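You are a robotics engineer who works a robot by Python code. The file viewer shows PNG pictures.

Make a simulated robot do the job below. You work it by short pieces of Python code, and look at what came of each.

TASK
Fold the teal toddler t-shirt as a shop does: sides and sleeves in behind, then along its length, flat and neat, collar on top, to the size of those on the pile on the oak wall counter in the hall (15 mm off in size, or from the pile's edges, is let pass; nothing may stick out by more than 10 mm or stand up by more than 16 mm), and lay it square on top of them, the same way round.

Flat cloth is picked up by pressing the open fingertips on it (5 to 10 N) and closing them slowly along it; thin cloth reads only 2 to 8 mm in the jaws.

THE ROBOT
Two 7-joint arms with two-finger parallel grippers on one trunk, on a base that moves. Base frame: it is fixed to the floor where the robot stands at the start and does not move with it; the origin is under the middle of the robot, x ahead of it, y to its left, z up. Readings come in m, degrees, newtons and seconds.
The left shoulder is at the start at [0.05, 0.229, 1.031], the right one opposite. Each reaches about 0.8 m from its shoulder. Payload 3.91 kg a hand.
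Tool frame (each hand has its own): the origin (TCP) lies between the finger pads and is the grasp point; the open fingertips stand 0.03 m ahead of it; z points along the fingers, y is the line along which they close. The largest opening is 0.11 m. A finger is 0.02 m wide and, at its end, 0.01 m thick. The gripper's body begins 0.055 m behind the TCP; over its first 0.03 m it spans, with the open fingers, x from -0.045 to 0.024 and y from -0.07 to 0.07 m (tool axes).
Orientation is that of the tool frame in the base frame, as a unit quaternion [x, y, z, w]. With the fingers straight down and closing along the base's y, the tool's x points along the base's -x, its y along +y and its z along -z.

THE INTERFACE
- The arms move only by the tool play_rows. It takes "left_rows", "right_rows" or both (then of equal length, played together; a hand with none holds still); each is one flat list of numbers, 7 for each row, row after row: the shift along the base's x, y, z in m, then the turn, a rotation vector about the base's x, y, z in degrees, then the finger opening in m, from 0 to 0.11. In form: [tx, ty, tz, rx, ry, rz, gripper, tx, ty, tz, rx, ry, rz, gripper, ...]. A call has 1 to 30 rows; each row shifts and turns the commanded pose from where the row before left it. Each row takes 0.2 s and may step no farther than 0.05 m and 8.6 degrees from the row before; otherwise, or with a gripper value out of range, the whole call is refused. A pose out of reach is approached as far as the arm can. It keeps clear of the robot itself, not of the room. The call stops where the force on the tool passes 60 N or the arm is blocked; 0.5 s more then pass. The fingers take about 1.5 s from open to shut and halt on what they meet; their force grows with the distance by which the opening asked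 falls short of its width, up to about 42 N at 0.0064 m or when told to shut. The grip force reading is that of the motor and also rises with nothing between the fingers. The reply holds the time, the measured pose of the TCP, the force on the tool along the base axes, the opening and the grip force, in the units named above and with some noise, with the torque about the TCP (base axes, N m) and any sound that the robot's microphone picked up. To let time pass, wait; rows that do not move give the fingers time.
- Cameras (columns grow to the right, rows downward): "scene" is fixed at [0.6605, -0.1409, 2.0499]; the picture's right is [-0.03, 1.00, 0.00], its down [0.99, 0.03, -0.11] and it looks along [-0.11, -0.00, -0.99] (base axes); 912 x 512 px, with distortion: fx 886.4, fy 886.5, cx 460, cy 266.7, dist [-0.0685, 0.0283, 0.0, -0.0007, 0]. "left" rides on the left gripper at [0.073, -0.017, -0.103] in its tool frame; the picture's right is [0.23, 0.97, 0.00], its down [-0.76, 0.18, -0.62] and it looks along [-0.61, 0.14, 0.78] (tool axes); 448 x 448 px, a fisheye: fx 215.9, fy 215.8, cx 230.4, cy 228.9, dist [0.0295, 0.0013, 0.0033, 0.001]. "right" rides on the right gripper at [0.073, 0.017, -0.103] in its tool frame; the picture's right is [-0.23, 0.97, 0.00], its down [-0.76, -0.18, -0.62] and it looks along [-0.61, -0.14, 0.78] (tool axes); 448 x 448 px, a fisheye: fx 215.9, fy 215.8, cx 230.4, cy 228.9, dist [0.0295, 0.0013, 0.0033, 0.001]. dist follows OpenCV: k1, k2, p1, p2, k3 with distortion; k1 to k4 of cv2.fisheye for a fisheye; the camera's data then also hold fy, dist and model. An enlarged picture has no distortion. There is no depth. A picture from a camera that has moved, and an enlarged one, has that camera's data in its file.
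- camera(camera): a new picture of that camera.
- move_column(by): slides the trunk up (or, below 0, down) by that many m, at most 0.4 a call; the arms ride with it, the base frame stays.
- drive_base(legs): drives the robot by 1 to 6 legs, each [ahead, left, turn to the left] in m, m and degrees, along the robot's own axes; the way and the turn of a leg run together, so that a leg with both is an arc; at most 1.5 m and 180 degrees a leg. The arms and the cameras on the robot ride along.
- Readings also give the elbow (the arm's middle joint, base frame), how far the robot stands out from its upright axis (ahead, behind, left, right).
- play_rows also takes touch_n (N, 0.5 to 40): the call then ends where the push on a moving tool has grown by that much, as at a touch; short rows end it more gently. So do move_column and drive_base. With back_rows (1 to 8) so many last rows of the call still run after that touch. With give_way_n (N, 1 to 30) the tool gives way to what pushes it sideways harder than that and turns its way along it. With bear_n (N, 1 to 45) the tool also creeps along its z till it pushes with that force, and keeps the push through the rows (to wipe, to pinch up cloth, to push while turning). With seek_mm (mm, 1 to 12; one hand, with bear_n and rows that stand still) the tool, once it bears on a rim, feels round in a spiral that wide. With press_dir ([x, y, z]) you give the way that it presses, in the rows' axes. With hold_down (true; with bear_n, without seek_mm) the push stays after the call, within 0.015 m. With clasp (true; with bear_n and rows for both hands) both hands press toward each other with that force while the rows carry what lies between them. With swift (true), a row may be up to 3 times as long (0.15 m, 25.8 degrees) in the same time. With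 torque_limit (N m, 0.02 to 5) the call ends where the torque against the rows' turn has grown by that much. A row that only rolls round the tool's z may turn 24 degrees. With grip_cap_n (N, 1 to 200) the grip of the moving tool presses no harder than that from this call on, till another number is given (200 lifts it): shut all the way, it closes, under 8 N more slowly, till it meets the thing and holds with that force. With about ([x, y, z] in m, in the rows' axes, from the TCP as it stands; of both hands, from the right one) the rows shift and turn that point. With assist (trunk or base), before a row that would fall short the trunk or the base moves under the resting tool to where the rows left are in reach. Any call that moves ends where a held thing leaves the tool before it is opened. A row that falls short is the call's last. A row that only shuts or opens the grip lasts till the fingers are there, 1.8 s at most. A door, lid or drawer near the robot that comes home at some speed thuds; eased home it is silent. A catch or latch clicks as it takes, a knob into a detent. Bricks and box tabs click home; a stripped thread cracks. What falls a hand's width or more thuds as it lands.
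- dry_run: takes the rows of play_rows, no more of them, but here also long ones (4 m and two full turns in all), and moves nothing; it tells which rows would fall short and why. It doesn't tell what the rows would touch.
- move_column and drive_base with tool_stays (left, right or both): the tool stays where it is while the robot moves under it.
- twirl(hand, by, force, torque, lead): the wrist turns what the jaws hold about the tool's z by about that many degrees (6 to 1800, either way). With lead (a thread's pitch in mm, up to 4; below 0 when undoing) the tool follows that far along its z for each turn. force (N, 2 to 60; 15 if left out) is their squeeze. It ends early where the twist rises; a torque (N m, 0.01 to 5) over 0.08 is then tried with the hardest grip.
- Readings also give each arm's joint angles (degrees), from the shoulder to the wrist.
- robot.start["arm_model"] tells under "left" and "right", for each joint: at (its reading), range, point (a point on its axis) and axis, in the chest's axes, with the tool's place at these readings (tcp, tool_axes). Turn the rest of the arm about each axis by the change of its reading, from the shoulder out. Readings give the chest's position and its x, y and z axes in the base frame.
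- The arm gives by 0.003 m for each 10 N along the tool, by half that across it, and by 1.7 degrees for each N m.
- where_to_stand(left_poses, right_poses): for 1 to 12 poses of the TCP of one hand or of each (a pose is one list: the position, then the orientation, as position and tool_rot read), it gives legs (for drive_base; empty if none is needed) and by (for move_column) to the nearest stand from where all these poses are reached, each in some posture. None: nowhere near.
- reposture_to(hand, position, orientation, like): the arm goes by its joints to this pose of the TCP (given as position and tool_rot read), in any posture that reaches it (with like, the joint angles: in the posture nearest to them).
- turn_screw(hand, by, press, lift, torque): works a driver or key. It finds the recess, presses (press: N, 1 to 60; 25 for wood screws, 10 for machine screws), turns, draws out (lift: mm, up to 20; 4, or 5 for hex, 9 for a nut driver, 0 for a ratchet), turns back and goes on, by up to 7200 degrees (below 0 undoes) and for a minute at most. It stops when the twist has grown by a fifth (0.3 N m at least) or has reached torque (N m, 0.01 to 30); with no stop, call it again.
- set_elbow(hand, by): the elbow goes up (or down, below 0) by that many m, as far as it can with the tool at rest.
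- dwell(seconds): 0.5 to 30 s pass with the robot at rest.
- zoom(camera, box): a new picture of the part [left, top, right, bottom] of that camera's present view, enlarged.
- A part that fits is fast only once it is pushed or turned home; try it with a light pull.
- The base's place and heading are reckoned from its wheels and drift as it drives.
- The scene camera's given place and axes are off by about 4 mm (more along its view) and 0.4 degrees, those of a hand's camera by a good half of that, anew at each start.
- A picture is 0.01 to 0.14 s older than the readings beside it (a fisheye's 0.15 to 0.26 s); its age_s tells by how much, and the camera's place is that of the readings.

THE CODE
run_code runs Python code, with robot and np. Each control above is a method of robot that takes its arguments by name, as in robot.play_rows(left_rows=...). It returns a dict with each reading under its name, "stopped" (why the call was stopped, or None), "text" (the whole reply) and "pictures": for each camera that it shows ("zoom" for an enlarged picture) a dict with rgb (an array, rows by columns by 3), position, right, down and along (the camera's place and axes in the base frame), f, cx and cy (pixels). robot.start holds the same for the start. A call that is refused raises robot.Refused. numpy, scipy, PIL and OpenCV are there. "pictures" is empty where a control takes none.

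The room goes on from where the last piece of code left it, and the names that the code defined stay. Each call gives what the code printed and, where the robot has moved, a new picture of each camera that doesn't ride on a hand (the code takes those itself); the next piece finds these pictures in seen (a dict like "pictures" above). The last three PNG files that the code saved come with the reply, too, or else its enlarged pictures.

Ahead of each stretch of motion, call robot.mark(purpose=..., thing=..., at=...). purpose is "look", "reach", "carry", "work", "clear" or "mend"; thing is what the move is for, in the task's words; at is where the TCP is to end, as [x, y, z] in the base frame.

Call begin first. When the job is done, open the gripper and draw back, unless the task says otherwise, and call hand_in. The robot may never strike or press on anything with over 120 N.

Request:
begin()

```text
The code runs in /workdir/runs/start0.
time_s: 0.0
left_position: [0.406, 0.0909, 1.113]
left_tool_rot: [0.002, 1.0, -0.001, -0.002]
left_force: [0.0, 0.0, 0.0]
left_torque: [0.0, 0.0, 0.0]
left_finger_gap: 0.1101
left_grasp_force: 0.0
left_joint angles: [141.8, 23.3, -110.6, 87.3, -43.6, 96.2, -122.5]
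left_elbow: [0.236, 0.3349, 1.256]
right_position: [0.3271, -0.2595, 1.0411]
right_tool_rot: [-0.001, 1.0, -0.001, 0.003]
right_force: [0.0, 0.0, 0.0]
right_torque: [0.0, 0.0, 0.0]
right_finger_gap: 0.1101
right_grasp_force: 0.0
right_joint angles: [-8.3, 131.4, 33.0, 119.5, -45.0, 85.5, -136.9]
right_elbow: [0.097, -0.455, 1.2391]
trunk travel left (down, up): [-0.251, 0.252]
robot x, y, heading: [-0.0024, -0.0012, 0.2]
stands out: [0.45, 0.3, 0.4, 0.53]
chest position: [-0.0, -0.0, 1.031]
chest axes: [[1.0, 0.0, 0.0], [0.0, 1.0, 0.0], [0.0, 0.0, 1.0]]
at 0 s; pictures: scene
```

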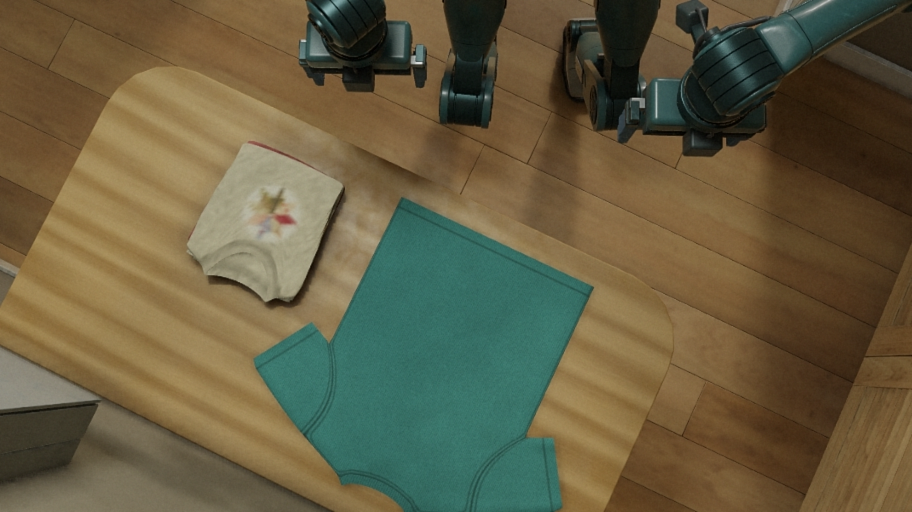

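```python
import numpy as np, cv2, json
from PIL import Image
print(robot.start.keys())
for k,v in robot.start.items():
    if k not in('pictures','text'): print(k, v)
sc=robot.start['pictures']['scene']
print({k:v for k,v in sc.items() if k!='rgb'})
L=robot.camera(camera='left'); R=robot.camera(camera='right')
print({k:v for k,v in L['pictures']['left'].items() if k!='rgb'})
print({k:v for k,v in R['pictures']['right'].items() if k!='rgb'})
Image.fromarray(np.hstack([L['pictures']['left']['rgb'],R['pictures']['right']['rgb']])).resize((1792,896),Image.LANCZOS).save('hands.png')
z=robot.zoom(camera='scene',box=[160,120,380,320])
print({k:v for k,v in z['pictures']['zoom'].items() if k!='rgb'}, z['pictures']['zoom']['rgb'].shape)
Image.fromarray(z['pictures']['zoom']['rgb']).save('pile.png')
z2=robot.zoom(camera='scene',box=[230,170,620,512])
Image.fromarray(z2['pictures']['zoom']['rgb']).save('shirt.png')
```

```text
dict_keys(['stopped', 'text', 'time_s', 'left_position', 'left_tool_rot', 'left_force', 'left_torque', 'left_finger_gap', 'left_grasp_force', 'left_joint angles', 'left_elbow', 'right_position', 'right_tool_rot', 'right_force', 'right_torque', 'right_finger_gap', 'right_grasp_force', 'right_joint angles', 'right_elbow', 'trunk travel left (down, up)', 'robot x, y, heading', 'stands out', 'chest position', 'chest axes', 'pictures', 'arm_model'])
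stopped None
time_s 0.0
left_position [0.406, 0.0909, 1.113]
left_tool_rot [0.002, 1.0, -0.001, -0.002]
left_force [0.0, 0.0, 0.0]
left_torque [0.0, 0.0, 0.0]
left_finger_gap 0.1101
left_grasp_force 0.0
left_joint angles [141.8, 23.3, -110.6, 87.3, -43.6, 96.2, -122.5]
left_elbow [0.236, 0.3349, 1.256]
right_position [0.3271, -0.2595, 1.0411]
right_tool_rot [-0.001, 1.0, -0.001, 0.003]
right_force [0.0, 0.0, 0.0]
right_torque [0.0, 0.0, 0.0]
right_finger_gap 0.1101
right_grasp_force 0.0
right_joint angles [-8.3, 131.4, 33.0, 119.5, -45.0, 85.5, -136.9]
right_elbow [0.097, -0.455, 1.2391]
trunk travel left (down, up) [-0.251, 0.252]
robot x, y, heading [-0.0024, -0.0012, 0.2]
stands out [0.45, 0.3, 0.4, 0.53]
chest position [-0.0, -0.0, 1.031]
chest axes [[1.0, 0.0, 0.0], [0.0, 1.0, 0.0], [0.0, 0.0, 1.0]]
arm_model {'left': {'at': [141.8, 23.32, -110.6, 87.26, -43.58, 96.2, -122.5], 'range': [[-66.0, 170.0], [-23.0, 147.0], [-147.0, 147.0], [2.0, 144.0], [-164.0, 164.0], [-115.0, 115.0], [-172.0, 172.0]], 'point': [[0.05, 0.1646, 0.0], [0.05, 0.229, 0.0], [0.1028, 0.2658, 0.0671], [0.2362, 0.3345, 0.2252], [0.2981, 0.2627, 0.2499], [0.4067, 0.0914, 0.2719], [0.4065, 0.0913, 0.2169]], 'axis': [[0.0, -1.0, 0.0], [-0.7858, 0.0, 0.6184], [-0.5679, -0.3959, -0.7216], [0.6494, 0.3231, -0.6884], [-0.5323, 0.8396, -0.108], [0.8448, 0.5351, -0.0042], [0.0035, 0.0023, 1.0]], 'slides': [False, False, False, False, False, False, False], 'tcp': [0.4061, 0.0909, 0.0819], 'tool_axes': [[-1.0, 0.0027, 0.0035], [0.0027, 1.0, -0.0023], [-0.0035, -0.0023, -1.0]]}, 'right': {'at': [-8.27, 131.35, 32.97, 119.48, -44.98, 85.5, -136.9], 'range': [[-66.0, 170.0], [-23.0, 147.0], [-147.0, 147.0], [2.0, 144.0], [-164.0, 164.0], [-115.0, 115.0], [-172.0, 172.0]], 'point': [[0.05, -0.1646, 0.0], [0.05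, -0.229, 0.0], [0.0588, -0.2988, 0.0608], [0.0973, -0.4545, 0.2083], [0.1775, -0.3985, 0.2153], [0.3258, -0.2593, 0.2], [0.3261, -0.2594, 0.145]], 'axis': [[0.0, -1.0, 0.0], [-0.9896, 0.0, 0.1439], [0.0951, -0.7507, 0.6538], [-0.448, 0.5542, 0.7015], [0.7271, 0.6824, -0.0749], [-0.6846, 0.7289, -0.0047], [0.0059, -0.001, -1.0]], 'slides': [False, False, False, False, False, False, False], 'tcp': [0.3269, -0.2595, 0.0101], 'tool_axes': [[-1.0, -0.0018, -0.0059], [-0.0018, 1.0, -0.001], [0.0059, -0.001, -1.0]]}}
{'position': array([ 0.6605, -0.1409,  2.0499]), 'right': array([-0.0301,  0.9995,  0.    ]), 'down': array([ 0.9933,  0.0299, -0.1115]), 'along': array([-0.1115, -0.0034, -0.9938]), 'f': 886.4, 'cx': 460.0, 'cy': 266.7, 'fy': 886.5, 'dist': array([-0.0685,  0.0283,  0.    , -0.0007,  0.    ]), 'model': 'radial', 'age_s': 0.121}
{'position': array([0.3337, 0.0747, 1.2164]), 'right': array([-2.248e-01,  9.744e-01, -9.000e-04]), 'down': array([0.764 , 0.1768, 0.6206]), 'along': array([ 0.6048,  0.1389, -0.7842]), 'f': 215.9, 'cx': 230.4, 'cy': 228.9, 'fy': 215.8, 'dist': array([0.0295, 0.0013, 0.0033, 0.001 ]), 'model': 'fisheye', 'age_s': 0.206}
{'position': array([ 0.2535, -0.242 ,  1.1443]), 'right': array([0.2251, 0.9744, 0.0013]), 'down': array([ 0.758, -0.176,  0.628]), 'along': array([ 0.6121, -0.1404, -0.7782]), 'f': 215.9, 'cx': 230.4, 'cy': 228.9, 'fy': 215.8, 'dist': array([0.0295, 0.0013, 0.0033, 0.001 ]), 'model': 'fisheye', 'age_s': 0.181}
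{'position': array([ 0.6605, -0.1409,  2.0499]), 'right': array([-0.0301,  0.9995,  0.    ]), 'down': array([ 0.9933,  0.0299, -0.1115]), 'along': array([-0.1115, -0.0034, -0.9938]), 'f': 2258.1, 'cx': 943.3, 'cy': 376.9, 'age_s': 0.121} (514, 912, 3)
at 0 s; pictures: hands.png, pile.png, shirt.png
```

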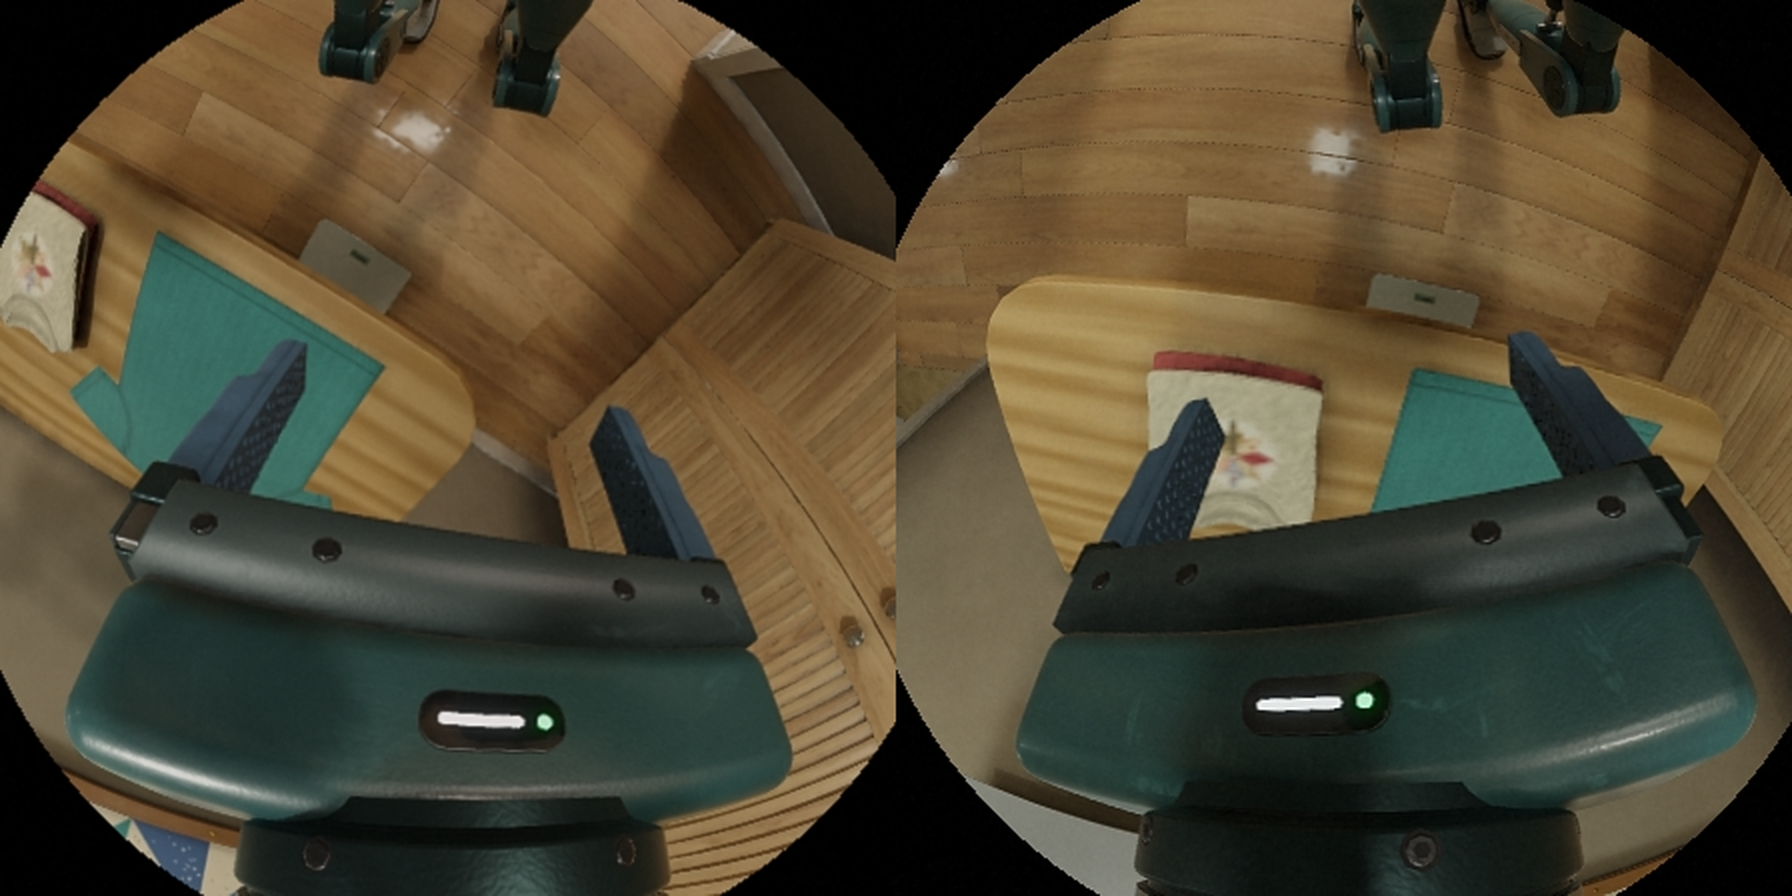

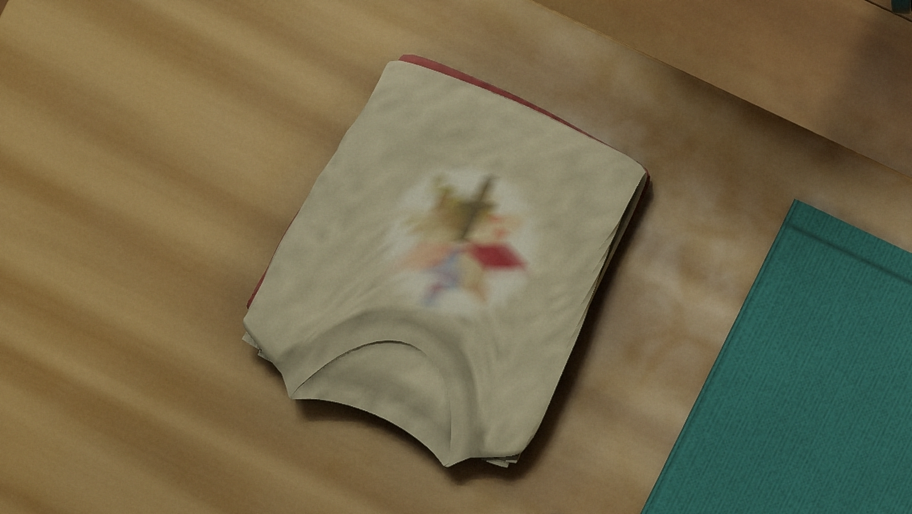

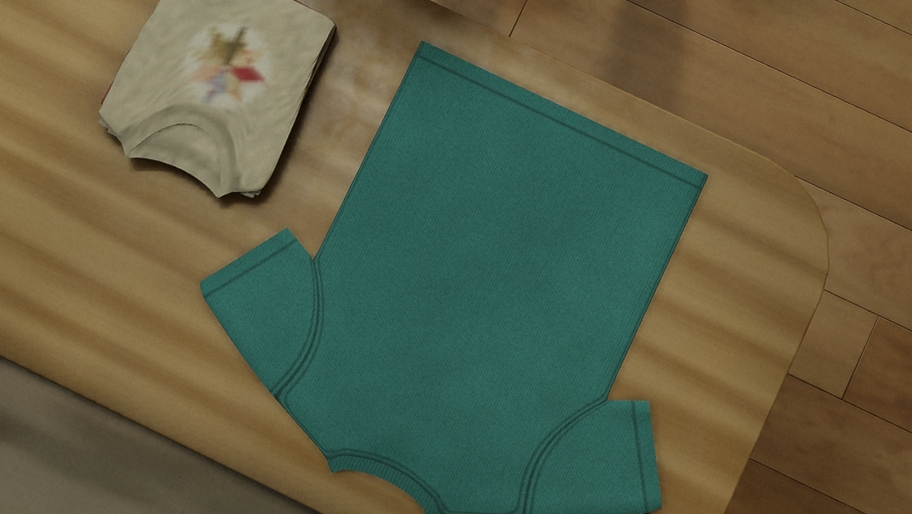

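```python
def ray(p,uv):
    uv=np.array(uv,float).reshape(-1,2)
    K=np.array([[p['f'],0,p['cx']],[0,p.get('fy',p['f']),p['cy']],[0,0,1]])
    if p.get('model')=='fisheye':
        n=cv2.fisheye.undistortPoints(uv.reshape(-1,1,2),K,np.array(p['dist'],float)).reshape(-1,2)
    elif 'dist' in p and p['dist'] is not None:
        n=cv2.undistortPoints(uv.reshape(-1,1,2),K,np.array(p['dist'],float)).reshape(-1,2)
    else:
        n=(uv-[p['cx'],p['cy']])/p['f']
    d=n[:,:1]*np.array(p['right'])+n[:,1:]*np.array(p['down'])+np.array(p['along'])
    return d/np.linalg.norm(d,axis=1,keepdims=True)
def onz(p,uv,z):
    d=ray(p,uv); o=np.array(p['position'])
    return o+d*((z-o[2])/d[:,2:3])
def proj(p,P):
    P=np.array(P,float).reshape(-1,3)-np.array(p['position'])
    M=np.array([p['right'],p['down'],p['along']])
    c=P@np.linalg.inv(M)
    K=np.array([[p['f'],0,p['cx']],[0,p.get('fy',p['f']),p['cy']],[0,0,1]])
    if p.get('model')=='fisheye':
        r=np.hypot(c[:,0],c[:,1]); th=np.arctan2(r,c[:,2]); k=p['dist']
        td=th*(1+k[0]*th**2+k[1]*th**4+k[2]*th**6+k[3]*th**8)
        s=td/np.maximum(r,1e-9)
        return np.c_[K[0,0]*c[:,0]*s+K[0,2],K[1,1]*c[:,1]*s+K[1,2]]
    elif 'dist' in p and p['dist'] is not None:
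        return cv2.projectPoints(c,np.zeros(3),np.zeros(3),K,np.array(p['dist'],float))[0].reshape(-1,2)
    return c[:,:2]/c[:,2:]*p['f']+[p['cx'],p['cy']]
def tri(obs):
    A=np.zeros((3,3));b=np.zeros(3)
    for p,uv in obs:
        d=ray(p,uv)[0];M=np.eye(3)-np.outer(d,d);A+=M;b+=M@np.array(p['position'])
    X=np.linalg.solve(A,b)
    return X,[np.round(proj(p,X)[0]-uv,1) for p,uv in obs]
l0=L['pictures']['left'];r0=R['pictures']['right']
np.set_printoptions(precision=4,suppress=True)
print(tri([(sc,(402,198)),(l0,(79.5,115.3)),(r0,(259.3,184.2))]))
print(tri([(sc,(593.5,287)),(l0,(191.8,183.3)),(r0,(382.3,211.7))]))
print(tri([(sc,(344,186)),(r0,(212.5,195))]))
print(tri([(sc,(245,143)),(r0,(126,185))]))
zl=robot.zoom(camera='left',box=[0,70,130,200]); Image.fromarray(zl['pictures']['zoom']['rgb']).save('zl.png')
zr=robot.zoom(camera='right',box=[100,150,280,280]); Image.fromarray(zr['pictures']['zoom']['rgb']).save('zr.png')
z3=robot.zoom(camera='scene',box=[290,400,490,512]); Image.fromarray(z3['pictures']['zoom']['rgb']).save('collar.png')
```

```text
(array([ 0.4293, -0.2289,  0.8051]), [array([1.2, 3.1]), array([-2.2, -0.3]), array([ 0.8, -2.3])])
(array([0.5469, 0.0402, 0.8066]), [array([-2.6,  1.9]), array([ 0.2, -0.5]), array([ 1.7, -0.5])])
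(array([ 0.417 , -0.3093,  0.8408]), [array([0.1, 0. ]), array([-0.1,  0. ])])
(array([ 0.3606, -0.4497,  0.8384]), [array([1.5, 1.2]), array([-1.5, -0.1])])
at 0 s; pictures: zl.png, zr.png, collar.png
```

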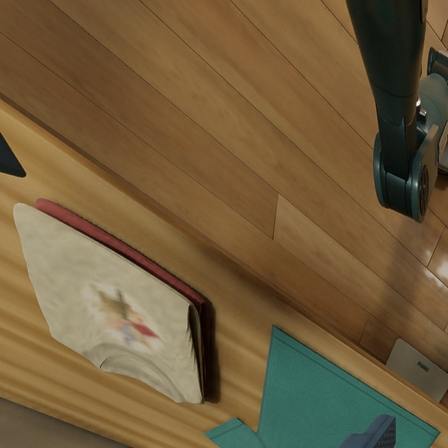

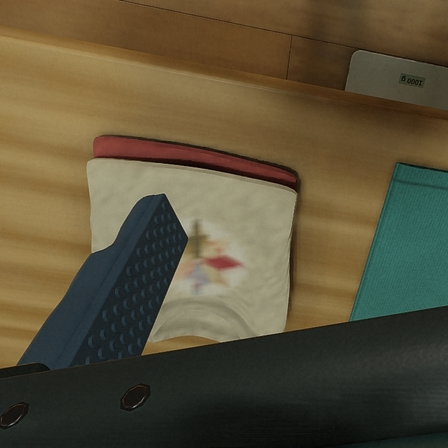

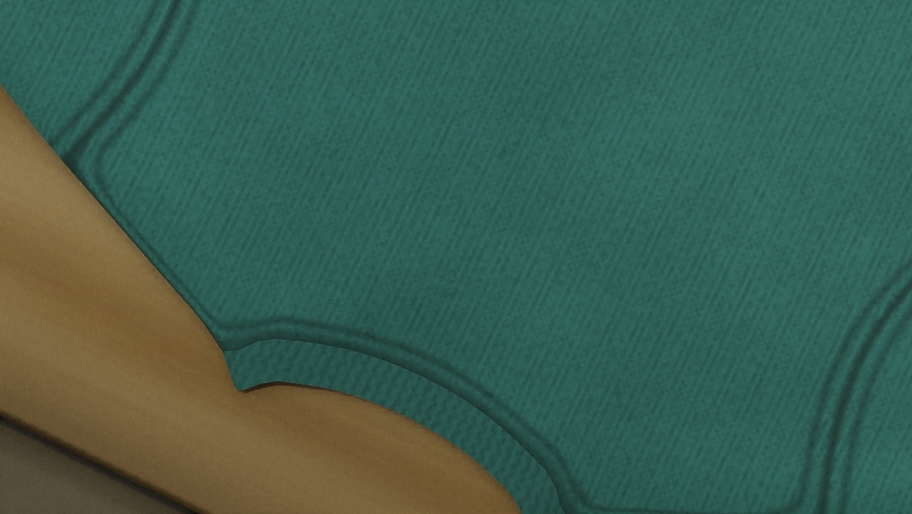

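```python
ZT=0.803
pts={'hemR':(402,197.5),'hemL':(593.7,287),'pitR':(330,343),'pitL':(527,437),'slR_in':(313,323),'slR_out':(254,360),'shR':(304,435),'neckR':(339,476),'colR':(342.5,485.5),'slL_in':(554,437),'slL_out':(563,509),'shL':(466,512),'neckL':(415,511)}
W={k:onz(sc,v,ZT)[0] for k,v in pts.items()}
for k,v in W.items(): print(k,v)
e=W['hemL']-W['hemR']; print(np.linalg.norm(e),np.degrees(np.arctan2(e[1],e[0])))
for a,b in(('hemR','pitR'),('hemL','pitL')):
    e=W[b]-W[a]; print(np.linalg.norm(e),np.degrees(np.arctan2(e[1],e[0])))
ce=onz(sc,[(200,72),(400,168),(630,274),(100,398),(330,511),(5,347),(670,362),(607,511),(110,100),(0,310)],ZT)
print(ce)
e=ce[2]-ce[0];print(np.degrees(np.arctan2(e[1],e[0])))
e=ce[4]-ce[3];print(np.degrees(np.arctan2(e[1],e[0])))
```

```text
hemR [ 0.4237 -0.231   0.803 ]
hemL [0.5438 0.0447 0.803 ]
pitR [ 0.6339 -0.3244  0.803 ]
pitL [ 0.7558 -0.0449  0.803 ]
slR_in [ 0.6066 -0.3496  0.803 ]
slR_out [ 0.6611 -0.4303  0.803 ]
shR [ 0.7627 -0.355   0.803 ]
neckR [ 0.8173 -0.3039  0.803 ]
colR [ 0.8301 -0.2985  0.803 ]
slL_in [ 0.7548 -0.0073  0.803 ]
slL_out [0.853  0.0073 0.803 ]
shL [ 0.8607 -0.1266  0.803 ]
neckL [ 0.8615 -0.197   0.803 ]
0.3007501746563737 66.45718664972341
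0.2300188896742272 -23.954771094462338
0.23019236741079277 -22.916304968337393
[[ 0.2454 -0.5341  0.803 ]
 [ 0.3808 -0.2355  0.803 ]
 [ 0.5238  0.0961  0.803 ]
 [ 0.7218 -0.6461  0.803 ]
 [ 0.8654 -0.3144  0.803 ]
 [ 0.6551 -0.7891  0.803 ]
 [ 0.6464  0.1539  0.803 ]
 [ 0.8542  0.0683  0.803 ]
 [ 0.2906 -0.6644  0.803 ]
 [ 0.6027 -0.8009  0.803 ]]
66.1712498798824
66.59486443735773
at 0 s; pictures: none, as the robot has not moved
```

```python
TH=np.radians(-23.5)
EA=np.array([np.cos(TH),np.sin(TH),0]); EL=np.array([-np.sin(TH),np.cos(TH),0]); EZ=np.array([0,0,1.])
O=np.array([0.48375,-0.09315,0])
def w2b(a,l,z): return O+a*EA+l*EL+z*EZ
def b2w(P):
    P=np.array(P,float)-O
    return np.stack([P@EA,P@EL,P[...,2]],-1)
def ortho(p,z,ar=(-0.1,0.5),lr=(-0.6,0.35),res=0.0008,grid=0.05,name=None,marks=None):
    # picture: up = +a (away), left = +l
    a=np.arange(ar[1],ar[0],-res); l=np.arange(lr[1],lr[0],-res)
    A,Lg=np.meshgrid(a,l,indexing='ij')
    P=O+A[...,None]*EA+Lg[...,None]*EL+z*EZ
    uv=proj(p,P.reshape(-1,3)).reshape(A.shape+(2,)).astype(np.float32)
    im=cv2.remap(p['rgb'],uv[...,0],uv[...,1],cv2.INTER_CUBIC)
    raw=im.copy()
    if grid:
        ov=im.copy()
        for g in np.arange(np.ceil(ar[0]/grid)*grid,ar[1],grid):
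            y=int(round((ar[1]-g)/res)); cv2.line(ov,(0,y),(im.shape[1],y),(255,255,255),1); cv2.putText(im,'%.2f'%g,(2,y-2),0,0.4,(255,255,0),1);cv2.putText(ov,'%.2f'%g,(2,y-2),0,0.4,(255,255,0),1)
        for g in np.arange(np.ceil(lr[0]/grid)*grid,lr[1],grid):
            x=int(round((lr[1]-g)/res)); cv2.line(ov,(x,0),(x,im.shape[0]),(255,255,255),1); cv2.putText(im,'%.2f'%g,(x+2,12),0,0.4,(255,255,0),1);cv2.putText(ov,'%.2f'%g,(x+2,12),0,0.4,(255,255,0),1)
        im=cv2.addWeighted(im,0.7,ov,0.3,0)
    if marks is not None:
        for m in marks:
            cv2.circle(im,(int(round((lr[1]-m[1])/res)),int(round((ar[1]-m[0])/res))),3,(255,0,0),-1)
    if name: Image.fromarray(im).save(name)
    return raw
_=ortho(sc,ZT,name='o1.png')
_=ortho(z['pictures']['zoom'],0.835,ar=(-0.05,0.25),lr=(-0.5,-0.17),res=0.0004,grid=0.02,name='o2.png')
for k,v in W.items(): print(k,b2w(v))
print(b2w(ce))
```

```text
hemR [-0.0001 -0.1504  0.803 ]
hemL [0.0001 0.1504 0.803 ]
pitR [ 0.2299 -0.1522  0.803 ]
pitL [0.2303 0.1527 0.803 ]
slR_in [ 0.2149 -0.1862  0.803 ]
slR_out [ 0.2971 -0.2385  0.803 ]
shR [ 0.3602 -0.1289  0.803 ]
neckR [ 0.3899 -0.0603  0.803 ]
colR [ 0.3995 -0.0502  0.803 ]
slL_in [0.2143 0.1868 0.803 ]
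slL_out [0.2985 0.2393 0.803 ]
shL [0.359  0.1197 0.803 ]
neckL [0.3878 0.0554 0.803 ]
[[-0.0427 -0.4994  0.803 ]
 [-0.0377 -0.1716  0.803 ]
 [-0.0388  0.1895  0.803 ]
 [ 0.4388 -0.4122  0.803 ]
 [ 0.4382 -0.0507  0.803 ]
 [ 0.4347 -0.5699  0.803 ]
 [ 0.0506  0.2915  0.803 ]
 [ 0.2753  0.2957  0.803 ]
 [ 0.0507 -0.6008  0.803 ]
 [ 0.3913 -0.6016  0.803 ]]
at 0 s; pictures: o1.png, o2.png
```

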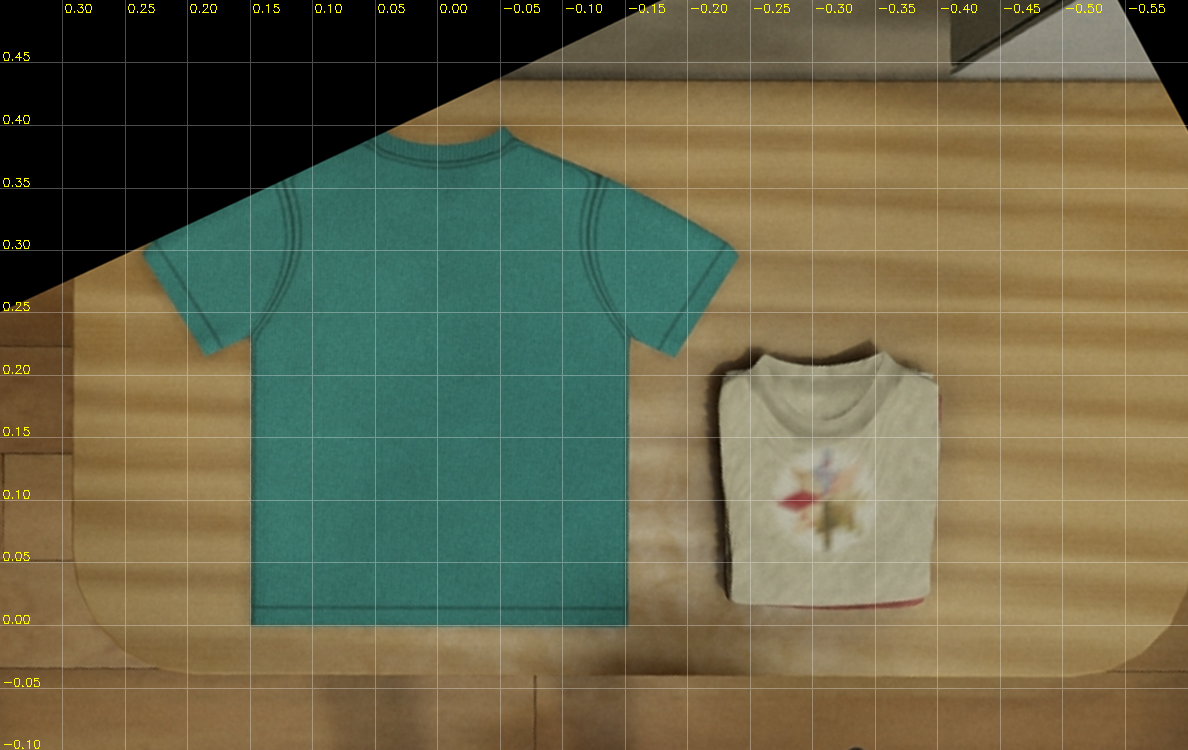

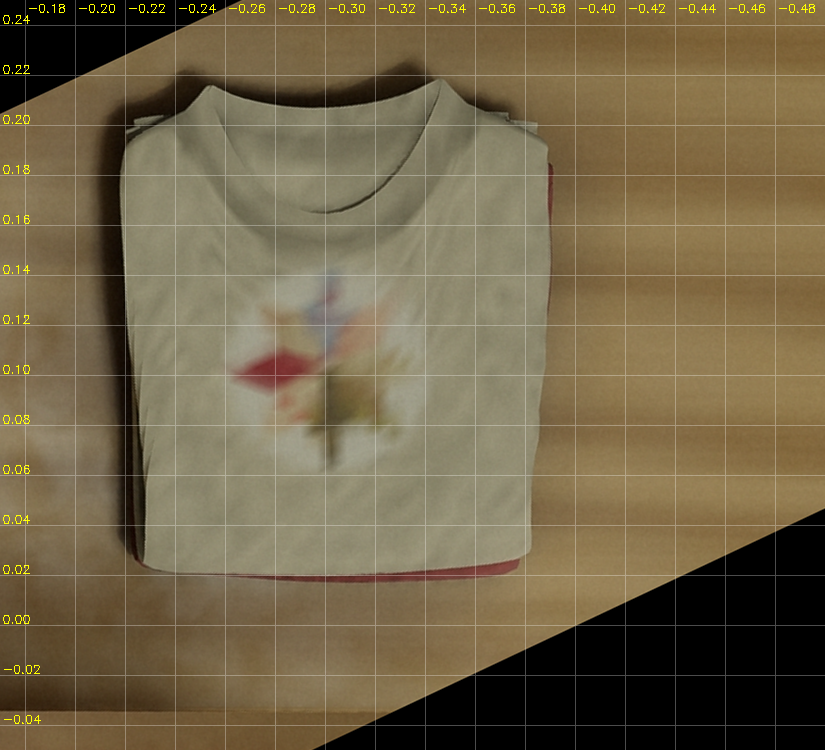

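```python
def ona(p,uv,a):
    d=ray(p,uv); o=np.array(p['position'])
    t=(a-(o-O)@EA)/(d@EA)
    return o+d*t[:,None]
c=ona(sc,[(70,463),(0,480)],0.437); print('cab wall',b2w(c))
print('cab front',b2w(onz(sc,[(100,402),(0,347)],c[0,2])))
print('knee R',tri([(sc,(467,123)),(l0,(177,39)),(r0,(256,64))]))
print('knee L',tri([(sc,(615,128)),(l0,(263,55)),(r0,(347,55))]))
print('scale',b2w(onz(l0,[(163,109),(206,137),(193,157),(150,129)],0.025)),b2w(onz(r0,[(238,137),(292,146)],0.025)))
print('feet',onz(sc,[(570,98),(575,20)],0.02),onz(r0,[(296,29)],0.02),onz(l0,[(208,20)],0.02))
print('wardrobe floor',b2w(onz(sc,[(912,243),(800,512),(852,385)],0.0)),b2w(onz(l0,[(388,110),(332,168),(276,218)],0.0)))
print('door',b2w(onz(sc,[(912,100),(830,62),(775,12)],0.0)))
print('robot',b2w(np.array([0,0,0.])))
zl=robot.zoom(camera='left',box=[120,0,320,120]); Image.fromarray(zl['pictures']['zoom']['rgb']).save('zl.png')
zs=robot.zoom(camera='scene',box=[280,0,780,200]); Image.fromarray(zs['pictures']['zoom']['rgb']).save('zs.png')
zs=robot.zoom(camera='scene',box=[175,130,355,310]); Image.fromarray(zs['pictures']['zoom']['rgb']).save('zs2.png')
```

```text
cab wall [[ 0.437  -0.2861  1.1552]
 [ 0.437  -0.2863  1.2927]]
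cab front [[ 0.3696 -0.2864  1.1552]
 [ 0.3653 -0.4062  1.1552]]
knee R (array([ 0.209 , -0.1439,  0.3988]), [array([-1.4,  5.3]), array([-1.4, -0.6]), array([ 1.8, -2.9])])
knee L (array([0.2115, 0.1461, 0.4267]), [array([4.5, 2.5]), array([-2.6, -1.2]), array([ 0.2, -0.9])])
scale [[ 0.1102 -0.1232  0.025 ]
 [ 0.1147  0.1619  0.025 ]
 [ 0.2571  0.1661  0.025 ]
 [ 0.2483 -0.1319  0.025 ]] [[ 0.128  -0.135   0.025 ]
 [ 0.1128  0.1589  0.025 ]]
feet [[ 0.0239  0.1     0.02  ]
 [-0.1696  0.1097  0.02  ]] [[0.0508 0.1171 0.02  ]] [[ 0.032  -0.1064  0.02  ]]
wardrobe floor [[-0.5359  0.8758  0.    ]
 [ 0.1524  0.874   0.    ]
 [-0.1652  0.8714  0.    ]] [[-0.7484  0.8882  0.    ]
 [-0.2109  0.8907  0.    ]
 [ 0.3015  0.8644  0.    ]]
door [[-0.8621  0.747   0.    ]
 [-0.8619  0.5281  0.    ]
 [-0.9202  0.3576  0.    ]]
robot [-0.4808 -0.1075  0.    ]
at 0 s; pictures: zl.png, zs.png, zs2.png
```

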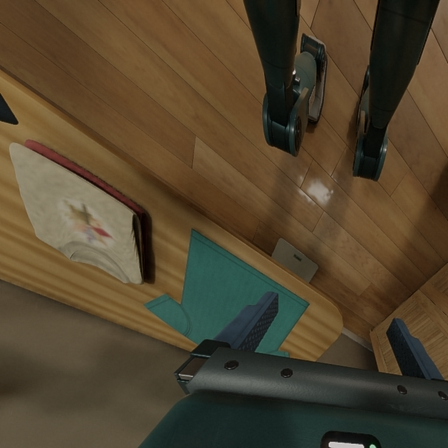

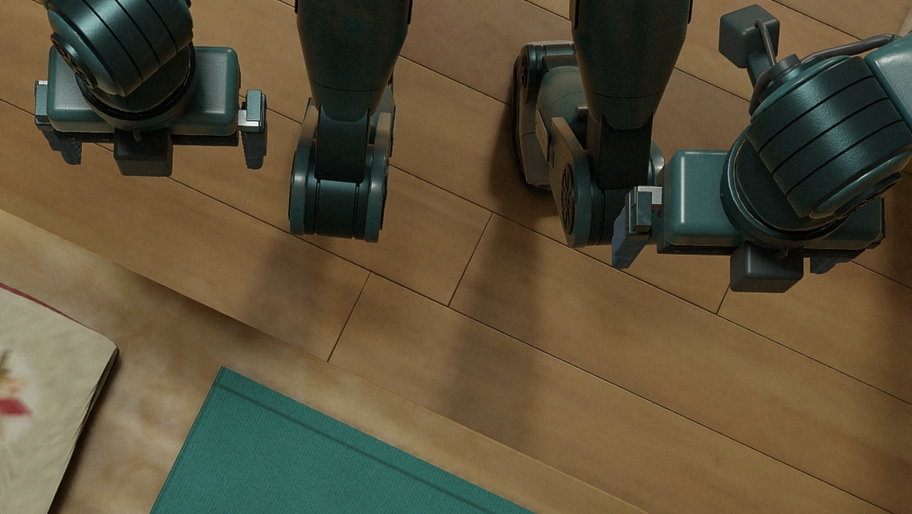

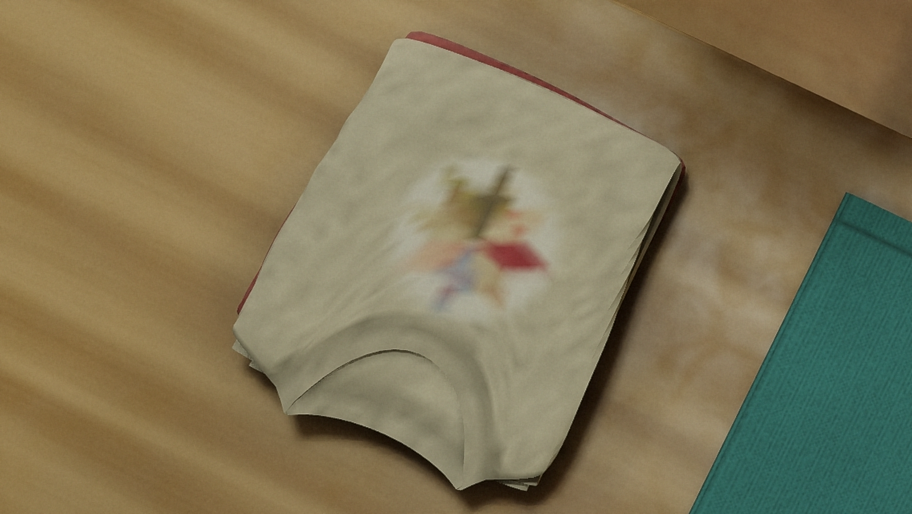

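```python
from scipy.spatial.transform import Rotation as Rot, Slerp
from scipy.optimize import least_squares
AM=robot.start['arm_model']
R0=Rot.from_matrix(np.array([-EA,EL,-EZ]).T)
def ori(yaw=0,lean=0,pitch=0):
    # lean>0: top of hand leans to the left; pitch>0: top leans toward the robot
    return Rot.from_rotvec(-np.radians(lean)*EA)*Rot.from_rotvec(-np.radians(pitch)*EL)*Rot.from_rotvec(np.radians(yaw)*EZ)*R0
def fk(h,q):
    m=AM[h]; Rm=np.eye(3); t=np.zeros(3); pts=[]
    for i in range(7):
        p=np.array(m['point'][i]); ax=np.array(m['axis'][i]); ax/=np.linalg.norm(ax)
        pts.append(Rm@p+t)
        r=Rot.from_rotvec(ax*np.radians(q[i]-m['at'][i])).as_matrix()
        t=t+Rm@(p-r@p); Rm=Rm@r
    return Rm@np.array(m['tcp'])+t, Rm@np.array(m['tool_axes']).T, np.array(pts)
def ik(h,P,Rt,q0,chest,head=0,w=0.0002):
    Rc=Rot.from_euler('z',head,degrees=True)
    Pl=Rc.inv().apply(P-chest); Rl=(Rc.inv()*Rt)
    rg=np.array(AM[h]['range']); q0=np.clip(np.array(q0,float),rg[:,0]+3,rg[:,1]-3)
    def f(q):
        p,R_,_=fk(h,q)
        return np.r_[p-Pl,0.2*(Rot.from_matrix(R_)*Rl.inv()).as_rotvec(),w*np.radians(q-q0)]
    s=least_squares(f,q0,bounds=(rg[:,0]+2,rg[:,1]-2))
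    pts=Rc.apply(fk(h,s.x)[2])+chest
    return s.x,np.linalg.norm(s.fun[:6]),pts
def tip2tcp(tip,Rt): return tip-0.03*Rt.apply([0,0,1])
chest=np.array([0.24,0.04,1.031+0.12])
seqR=[(0.27,-0.21,0.80,0,0,0),(0.27,-0.08,0.93,0,15,0),(0.27,0.04,0.81,0,35,0),(0.27,0.21,0.80,0,0,0),(0.27,-0.04,0.81,0,-35,0),(0.02,-0.06,0.80,90,0,0),(0.02,-0.06,0.80,-90,0,0),(0.37,-0.06,0.82,90,0,0)]
seqL=[(0.02,-0.13,0.80,0,0,0),(0.02,-0.08,0.85,0,15,0),(0.02,-0.04,0.81,0,35,0),(0.02,0.13,0.80,0,0,0),(0.02,0.04,0.81,0,-35,0),(0.02,0.06,0.80,90,0,0),(0.02,0.06,0.80,-90,0,0),(0.37,0.06,0.82,-90,0,0)]
for h,seq in(('right',seqR),('left',seqL)):
    q=AM[h]['at']
    for s in seq:
        Rt=ori(*s[3:]); q,e,pts=ik(h,tip2tcp(w2b(*s[:3]),Rt),Rt,q,chest)
        print(h,s,np.round(q),round(e,4),'elbow',b2w(pts[3]))
```

```text
right (0.27, -0.21, 0.8, 0, 0, 0) [ -56.  122.   14.   98.  -73.   44. -136.] 0.0 elbow [ 0.1018 -0.3442  1.2298]
right (0.27, -0.08, 0.93, 0, 15, 0) [ -52.  145.   31.   97.  -66.   70. -117.] 0.0 elbow [ 0.1249 -0.2354  1.2982]
right (0.27, 0.04, 0.81, 0, 35, 0) [ -64.  145.   40.  103.  -83.   63. -100.] 0.1348 elbow [ 0.1488 -0.2222  1.2518]
right (0.27, 0.21, 0.8, 0, 0, 0) [-64. 145.  42. 104. -77.  33. -99.] 0.1684 elbow [ 0.1486 -0.2217  1.2524]
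right (0.27, -0.04, 0.81, 0, -35, 0) [ -64.  127.   22.   99.  -26.   23. -170.] 0.0124 elbow [ 0.123  -0.317   1.2182]
right (0.02, -0.06, 0.8, 90, 0, 0) [ -64.  145.   24.  142. -119.   42. -140.] 0.01 elbow [ 0.1493 -0.2262  1.2479]
right (0.02, -0.06, 0.8, -90, 0, 0) [ -64.  145.   24.  142. -119.   42.   40.] 0.0101 elbow [ 0.1493 -0.2262  1.2479]
right (0.37, -0.06, 0.82, 90, 0, 0) [-64. 145.  23.  81. -52.  43. 131.] 0.0368 elbow [ 0.1493 -0.2265  1.2476]
left (0.02, -0.13, 0.8, 0, 0, 0) [  51.  -21.  -90.   85. -128.   90. -101.] 0.0484 elbow [-0.069   0.2233  0.9736]
left (0.02, -0.08, 0.85, 0, 15, 0) [  54.  -16.  -81.   93. -122.   93. -103.] 0.0 elbow [-0.0623  0.2543  0.9807]
left (0.02, -0.04, 0.81, 0, 35, 0) [  43.    4.  -77.  102. -120.   74. -117.] 0.0 elbow [-0.1266  0.3406  0.9253]
left (0.02, 0.13, 0.8, 0, 0, 0) [  56.   12.  -83.  109. -122.   99. -112.] 0.0 elbow [-0.1062  0.4002  0.9813]
left (0.02, 0.04, 0.81, 0, -35, 0) [  67.  -21. -103.   83. -114.  113.  -96.] 0.0254 elbow [-0.033   0.2395  1.0384]
left (0.02, 0.06, 0.8, 90, 0, 0) [  46.   -1.  -77.  102. -133.  108.  -23.] 0.0 elbow [-0.1056  0.3204  0.938 ]
left (0.02, 0.06, 0.8, -90, 0, 0) [ 109.  -17. -129.  107.  -90.   43. -170.] 0.0238 elbow [-0.0231  0.2674  1.2345]
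left (0.37, 0.06, 0.82, -90, 0, 0) [  98.  -21. -140.   63. -107.   23. -170.] 0.1655 elbow [-0.0124  0.2553  1.1756]
at 0 s; pictures: none, as the robot has not moved
```

```python
rng=np.random.default_rng(0)
def ikm(h,P,Rt,chest,head=0,n=6):
    out=[]
    sg=1 if h=='left' else -1
    seeds=[AM[h]['at'],[60,30,-50*sg,80,-80*sg,70,-100*sg],[90,20,-90*sg,80,-80*sg,80,-100*sg],[90,20,-90*sg,80,-80*sg,80,100*sg],[40,60,-40*sg,80,-40*sg,60,0],[0,100,0,90,0,60,0],[90,20,90,80,80,80,-90],[90,20,-90,80,-80,80,-90]]
    for s in seeds:
        q,e,pts=ik(h,P,Rt,s,chest,head)
        out.append((round(e,3),q,pts))
    return out
for h,seq in(('right',seqR[:5]),('left',seqL[:5])):
    for s in seq:
        Rt=ori(*s[3:]); o=ikm(h,tip2tcp(w2b(*s[:3]),Rt),Rt,chest)
        print(h,s)
        for e,q,pts in o:
            if e<0.004: print('    ',np.round(q),e,'elbow',np.round(b2w(pts[3]),2))
```

```text
right (0.27, -0.21, 0.8, 0, 0, 0)
     [ -56.  122.   14.   98.  -73.   44. -136.] 0.0 elbow [ 0.1  -0.34  1.23]
     [ 67. -19.  86.  98. 112.  89. 126.] 0.0 elbow [0.08 0.02 1.03]
     [ 86. -17. 109.  98.  97.  70. 121.] 0.0 elbow [0.11 0.02 1.12]
     [ 78. -19. 100.  98. 103.  78. 123.] 0.0 elbow [0.1  0.03 1.08]
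     [-55. 124.  12.  98. 109. -43.  43.] 0.0 elbow [ 0.1  -0.34  1.24]
     [  80.   76. -102.   98.  -96.   69. -133.] 0.0 elbow [ 0.06 -0.4   1.13]
right (0.27, -0.08, 0.93, 0, 15, 0)
     [ -52.  145.   31.   97.  -66.   70. -117.] 0.0 elbow [ 0.13 -0.24  1.3 ]
     [  74.   50.  -69.   97.   74. -113.   66.] 0.0 elbow [ 0.14 -0.29  1.1 ]
     [  97.   51. -101.   97.  -92.   98. -111.] 0.0 elbow [ 0.14 -0.29  1.17]
right (0.27, 0.04, 0.81, 0, 35, 0)
     [  70.   14.  -84.   59.   60. -113.   67.] 0.0 elbow [ 0.15 -0.1   1.05]
     [  84.   12. -114.   59.  -93.   99. -108.] 0.0 elbow [ 0.16 -0.09  1.11]
right (0.27, 0.21, 0.8, 0, 0, 0)
     [  76.    6.  -91.   50.  -99.   80. -112.] 0.0 elbow [ 0.14 -0.06  1.08]
     [  52.  -11.  -20.   50.    9. -102.   46.] 0.0 elbow [ 0.06 -0.    0.98]
     [  80.    5. -100.   50.  -90.   75. -112.] 0.0 elbow [ 0.14 -0.05  1.1 ]
right (0.27, -0.04, 0.81, 0, -35, 0)
     [ 86. -21. 115.  95. 117.  94. 123.] 0.0 elbow [0.09 0.04 1.12]
     [ 97. -14. 130.  95. 106.  82. 118.] 0.0 elbow [0.11 0.01 1.18]
     [  27.   59.  -35.   95.  -91.   65. -141.] 0.0 elbow [ 0.05 -0.37  1.01]
     [  29.   60.  -38.   95.  -90.   63. -141.] 0.0 elbow [ 0.05 -0.37  1.02]
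     [  66.   69.  -89.   95.  -71.   45. -145.] 0.0 elbow [ 0.08 -0.38  1.1 ]
left (0.02, -0.13, 0.8, 0, 0, 0)
left (0.02, -0.08, 0.85, 0, 15, 0)
     [  98.  -21. -111.   93.  -82.   50.  -93.] 0.0 elbow [-0.01  0.25  1.19]
     [  67.  -15.  -91.   93. -110.   81.  -97.] 0.0 elbow [-0.03  0.27  1.04]
     [  81.  -16. -100.   93.  -98.   68.  -93.] 0.0 elbow [-0.02  0.27  1.1 ]
     [  82.  -16. -101.   93.   83.  -67.   87.] 0.0 elbow [-0.01  0.27  1.11]
     [  35.  -21.  -69.   93.   38. -108.   64.] 0.0 elbow [-0.12  0.21  0.92]
     [  81.  -16. -100.   93.  -98.   68.  -93.] 0.0 elbow [-0.02  0.27  1.1 ]
left (0.02, -0.04, 0.81, 0, 35, 0)
     [  85.   -1. -116.  102.  -94.   31. -101.] 0.0 elbow [-0.03  0.35  1.12]
     [  52.    5.  -85.  102. -114.   65. -113.] 0.0 elbow [-0.1   0.36  0.96]
     [  67.    5.  -99.  102. -106.   51. -106.] 0.0 elbow [-0.06  0.37  1.03]
     [ 110.  -20. -138.  102.   19.    4.  170.] 0.0 elbow [-0.02  0.26  1.23]
     [ 42.   4. -76. 102.  59. -75.  62.] 0.0 elbow [-0.13  0.34  0.92]
     [ 111.  -21. -139.  102.   36.    5.  154.] 0.0 elbow [-0.02  0.25  1.24]
     [  68.    4. -100.  102. -105.   50. -106.] 0.0 elbow [-0.06  0.37  1.03]
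left (0.02, 0.13, 0.8, 0, 0, 0)
     [ 100.    1. -125.  109.  -91.   54.  -99.] 0.0 elbow [-0.04  0.37  1.2 ]
     [  66.   13.  -92.  109. -115.   91. -107.] 0.0 elbow [-0.09  0.41  1.02]
     [  82.   10. -107.  109. -104.   75. -102.] 0.0 elbow [-0.06  0.41  1.1 ]
     [  96.    4. -120.  109.   85.  -60.   81.] 0.0 elbow [-0.04  0.38  1.17]
     [  39.    8.  -67.  109.   43. -113.   57.] 0.0 elbow [-0.15  0.36  0.92]
     [  39.    8.  -67.  109.   43. -113.   57.] 0.0 elbow [-0.15  0.36  0.92]
     [  83.   10. -108.  109. -104.   74. -101.] 0.0 elbow [-0.06  0.41  1.1 ]
left (0.02, 0.04, 0.81, 0, -35, 0)
at 0 s; pictures: none, as the robot has not moved
```

```python
import time
def rodr(ax,t):
    K=np.array([[0,-ax[2],ax[1]],[ax[2],0,-ax[0]],[-ax[1],ax[0],0]])
    return np.eye(3)+np.sin(t)[:,None,None]*K+(1-np.cos(t))[:,None,None]*(K@K)
def fkv(h,Q):
    m=AM[h]; n=len(Q); Rm=np.tile(np.eye(3),(n,1,1)); t=np.zeros((n,3)); pts=[];axs=[]
    for i in range(7):
        p=np.array(m['point'][i]); ax=np.array(m['axis'][i]); ax/=np.linalg.norm(ax)
        pts.append(Rm@p+t); axs.append(Rm@ax)
        r=rodr(ax,np.radians(Q[:,i]-m['at'][i]))
        t=t+np.einsum('nij,nj->ni',Rm,p-r@p); Rm=Rm@r
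    return Rm@np.array(m['tcp'])+t, Rm@np.array(m['tool_axes']).T, np.stack(pts,1), np.stack(axs,1)
def ikv(h,Pl,Rl,Q0,margin=6,it=60):
    rg=np.array(AM[h]['range']); lo=rg[:,0]+margin; hi=rg[:,1]-margin; lo[3]=20
    Q=np.clip(np.array(Q0,float),lo,hi)
    for k in range(it):
        p,R_,pts,axs=fkv(h,Q)
        e=np.c_[Pl-p,0.2*Rot.from_matrix(Rl@R_.transpose(0,2,1)).as_rotvec()]
        J=np.concatenate([np.cross(axs,p[:,None]-pts),0.2*axs],2).transpose(0,2,1)
        for _ in range(2):
            dq=np.einsum('nij,ni->nj',J,np.linalg.solve(J@J.transpose(0,2,1)+1e-4*np.eye(6),e[...,None])[...,0])
            blk=((Q<=lo+1e-6)&(dq<0))|((Q>=hi-1e-6)&(dq>0)); J=J*(~blk)[:,None,:]
        dq=np.degrees(dq); dq/=np.maximum(1,np.abs(dq).max(1,keepdims=True)/12)
        Q=np.clip(Q+dq,lo,hi)
    return Q,np.linalg.norm(e,axis=1),pts
def stand_eval(stands,seqs):
    # stands: a,l,heading(base deg),dz
    C=np.array([w2b(s[0],s[1],1.031+s[3]) for s in stands]); Rc=Rot.from_euler('z',stands[:,2:3],degrees=True)
    E=[]
    for h,seq in seqs:
        for s in seq:
            Rt=ori(*s[3:]); P=tip2tcp(w2b(*s[:3]),Rt)
            Q,e,pts=ikv(h,Rc.inv().apply(P-C),(Rc.inv()*Rt).as_matrix(),np.tile([80,20,-100,85,-95,75,-110],(len(stands),1)),it=35)
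            E.append(e)
    return np.array(E).T
import itertools
stands=np.array(list(itertools.product([-0.36,-0.32,-0.28,-0.24],np.arange(-0.25,0.2,0.05),[-55,-45,-35,-23.5,-10,0,10],[0.05,0.12,0.2])))
t=time.time()
farR=[(0.27,-0.21,0.80,0,0,0),(0.27,0.04,0.81,0,35,0)]; nearR=[(0.02,-0.13,0.80,0,0,0),(0.02,-0.04,0.81,0,35,0)]
farL=[(0.27,0.21,0.80,0,0,0),(0.27,-0.04,0.81,0,-35,0)]; nearL=[(0.02,0.13,0.80,0,0,0),(0.02,0.04,0.81,0,-35,0)]
Ea=stand_eval(stands,[('right',farR),('left',nearR)]).max(1); Eb=stand_eval(stands,[('left',farR),('right',nearR)]).max(1)
Ec=stand_eval(stands,[('right',farL),('left',nearL)]).max(1); Ed=stand_eval(stands,[('left',farL),('right',nearL)]).max(1)
print(time.time()-t)
for n,E in(('R: right far',Ea),('R: left far',Eb),('L: right far',Ec),('L: left far',Ed)):
    print(n,(E<0.002).sum())
for n,E in(('ac',np.maximum(Ea,Ec)),('ad',np.maximum(Ea,Ed)),('bc',np.maximum(Eb,Ec)),('bd',np.maximum(Eb,Ed)),('a',Ea)):
    i=np.argsort(E)[:8]; print(n); print(np.c_[stands[i],E[i]])
print(stands[Ea<0.002])
```

```text
2.04449462890625
R: right far 6
R: left far 5
L: right far 6
L: left far 6
ac
[[ -0.24    -0.1     10.       0.12     0.0009]
 [ -0.24    -0.05     0.       0.12     0.0076]
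 [ -0.24    -0.1     10.       0.2      0.01  ]
 [ -0.24    -0.05     0.       0.2      0.0103]
 [ -0.24    -0.15    10.       0.05     0.0149]
 [ -0.24    -0.     -10.       0.2      0.0151]
 [ -0.24    -0.1     10.       0.05     0.0153]
 [ -0.24    -0.     -10.       0.12     0.0193]]
ad
[[ -0.24    -0.     -23.5      0.05     0.027 ]
 [ -0.24    -0.1    -10.       0.05     0.0324]
 [ -0.24    -0.     -23.5      0.12     0.0355]
 [ -0.24    -0.1    -10.       0.12     0.0411]
 [ -0.24     0.1    -35.       0.05     0.0419]
 [ -0.24     0.15   -45.       0.05     0.043 ]
 [ -0.28    -0.     -23.5      0.05     0.0445]
 [ -0.24    -0.15     0.       0.05     0.0468]]
bc
[[ -0.24    -0.     -23.5      0.05     0.061 ]
 [ -0.24    -0.     -23.5      0.12     0.063 ]
 [ -0.24    -0.1    -10.       0.05     0.0631]
 [ -0.24    -0.1    -10.       0.12     0.0662]
 [ -0.24    -0.     -23.5      0.2      0.0724]
 [ -0.24     0.1    -35.       0.05     0.0727]
 [ -0.24     0.15   -45.       0.05     0.073 ]
 [ -0.28    -0.     -23.5      0.05     0.0739]]
bd
[[ -0.24     0.1    -55.       0.12     0.    ]
 [ -0.24     0.05   -45.       0.12     0.0003]
 [ -0.24     0.1    -55.       0.05     0.0042]
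 [ -0.24    -0.     -35.       0.12     0.0084]
 [ -0.24     0.05   -45.       0.05     0.0132]
 [ -0.24     0.1    -55.       0.2      0.0156]
 [ -0.24     0.05   -45.       0.2      0.0158]
 [ -0.24    -0.     -35.       0.05     0.0159]]
a
[[ -0.24    -0.1      0.       0.05     0.    ]
 [ -0.24    -0.05     0.       0.2      0.    ]
 [ -0.24    -0.1     10.       0.2      0.    ]
 [ -0.24    -0.15    10.       0.05     0.    ]
 [ -0.24    -0.05   -10.       0.05     0.0008]
 [ -0.24    -0.1     10.       0.12     0.0009]
 [ -0.24    -0.15    10.       0.12     0.0021]
 [ -0.24    -0.1      0.       0.12     0.0023]]
[[ -0.24  -0.15  10.     0.05]
 [ -0.24  -0.1    0.     0.05]
 [ -0.24  -0.1   10.     0.12]
 [ -0.24  -0.1   10.     0.2 ]
 [ -0.24  -0.05 -10.     0.05]
 [ -0.24  -0.05   0.     0.2 ]]
at 0 s; pictures: none, as the robot has not moved
```

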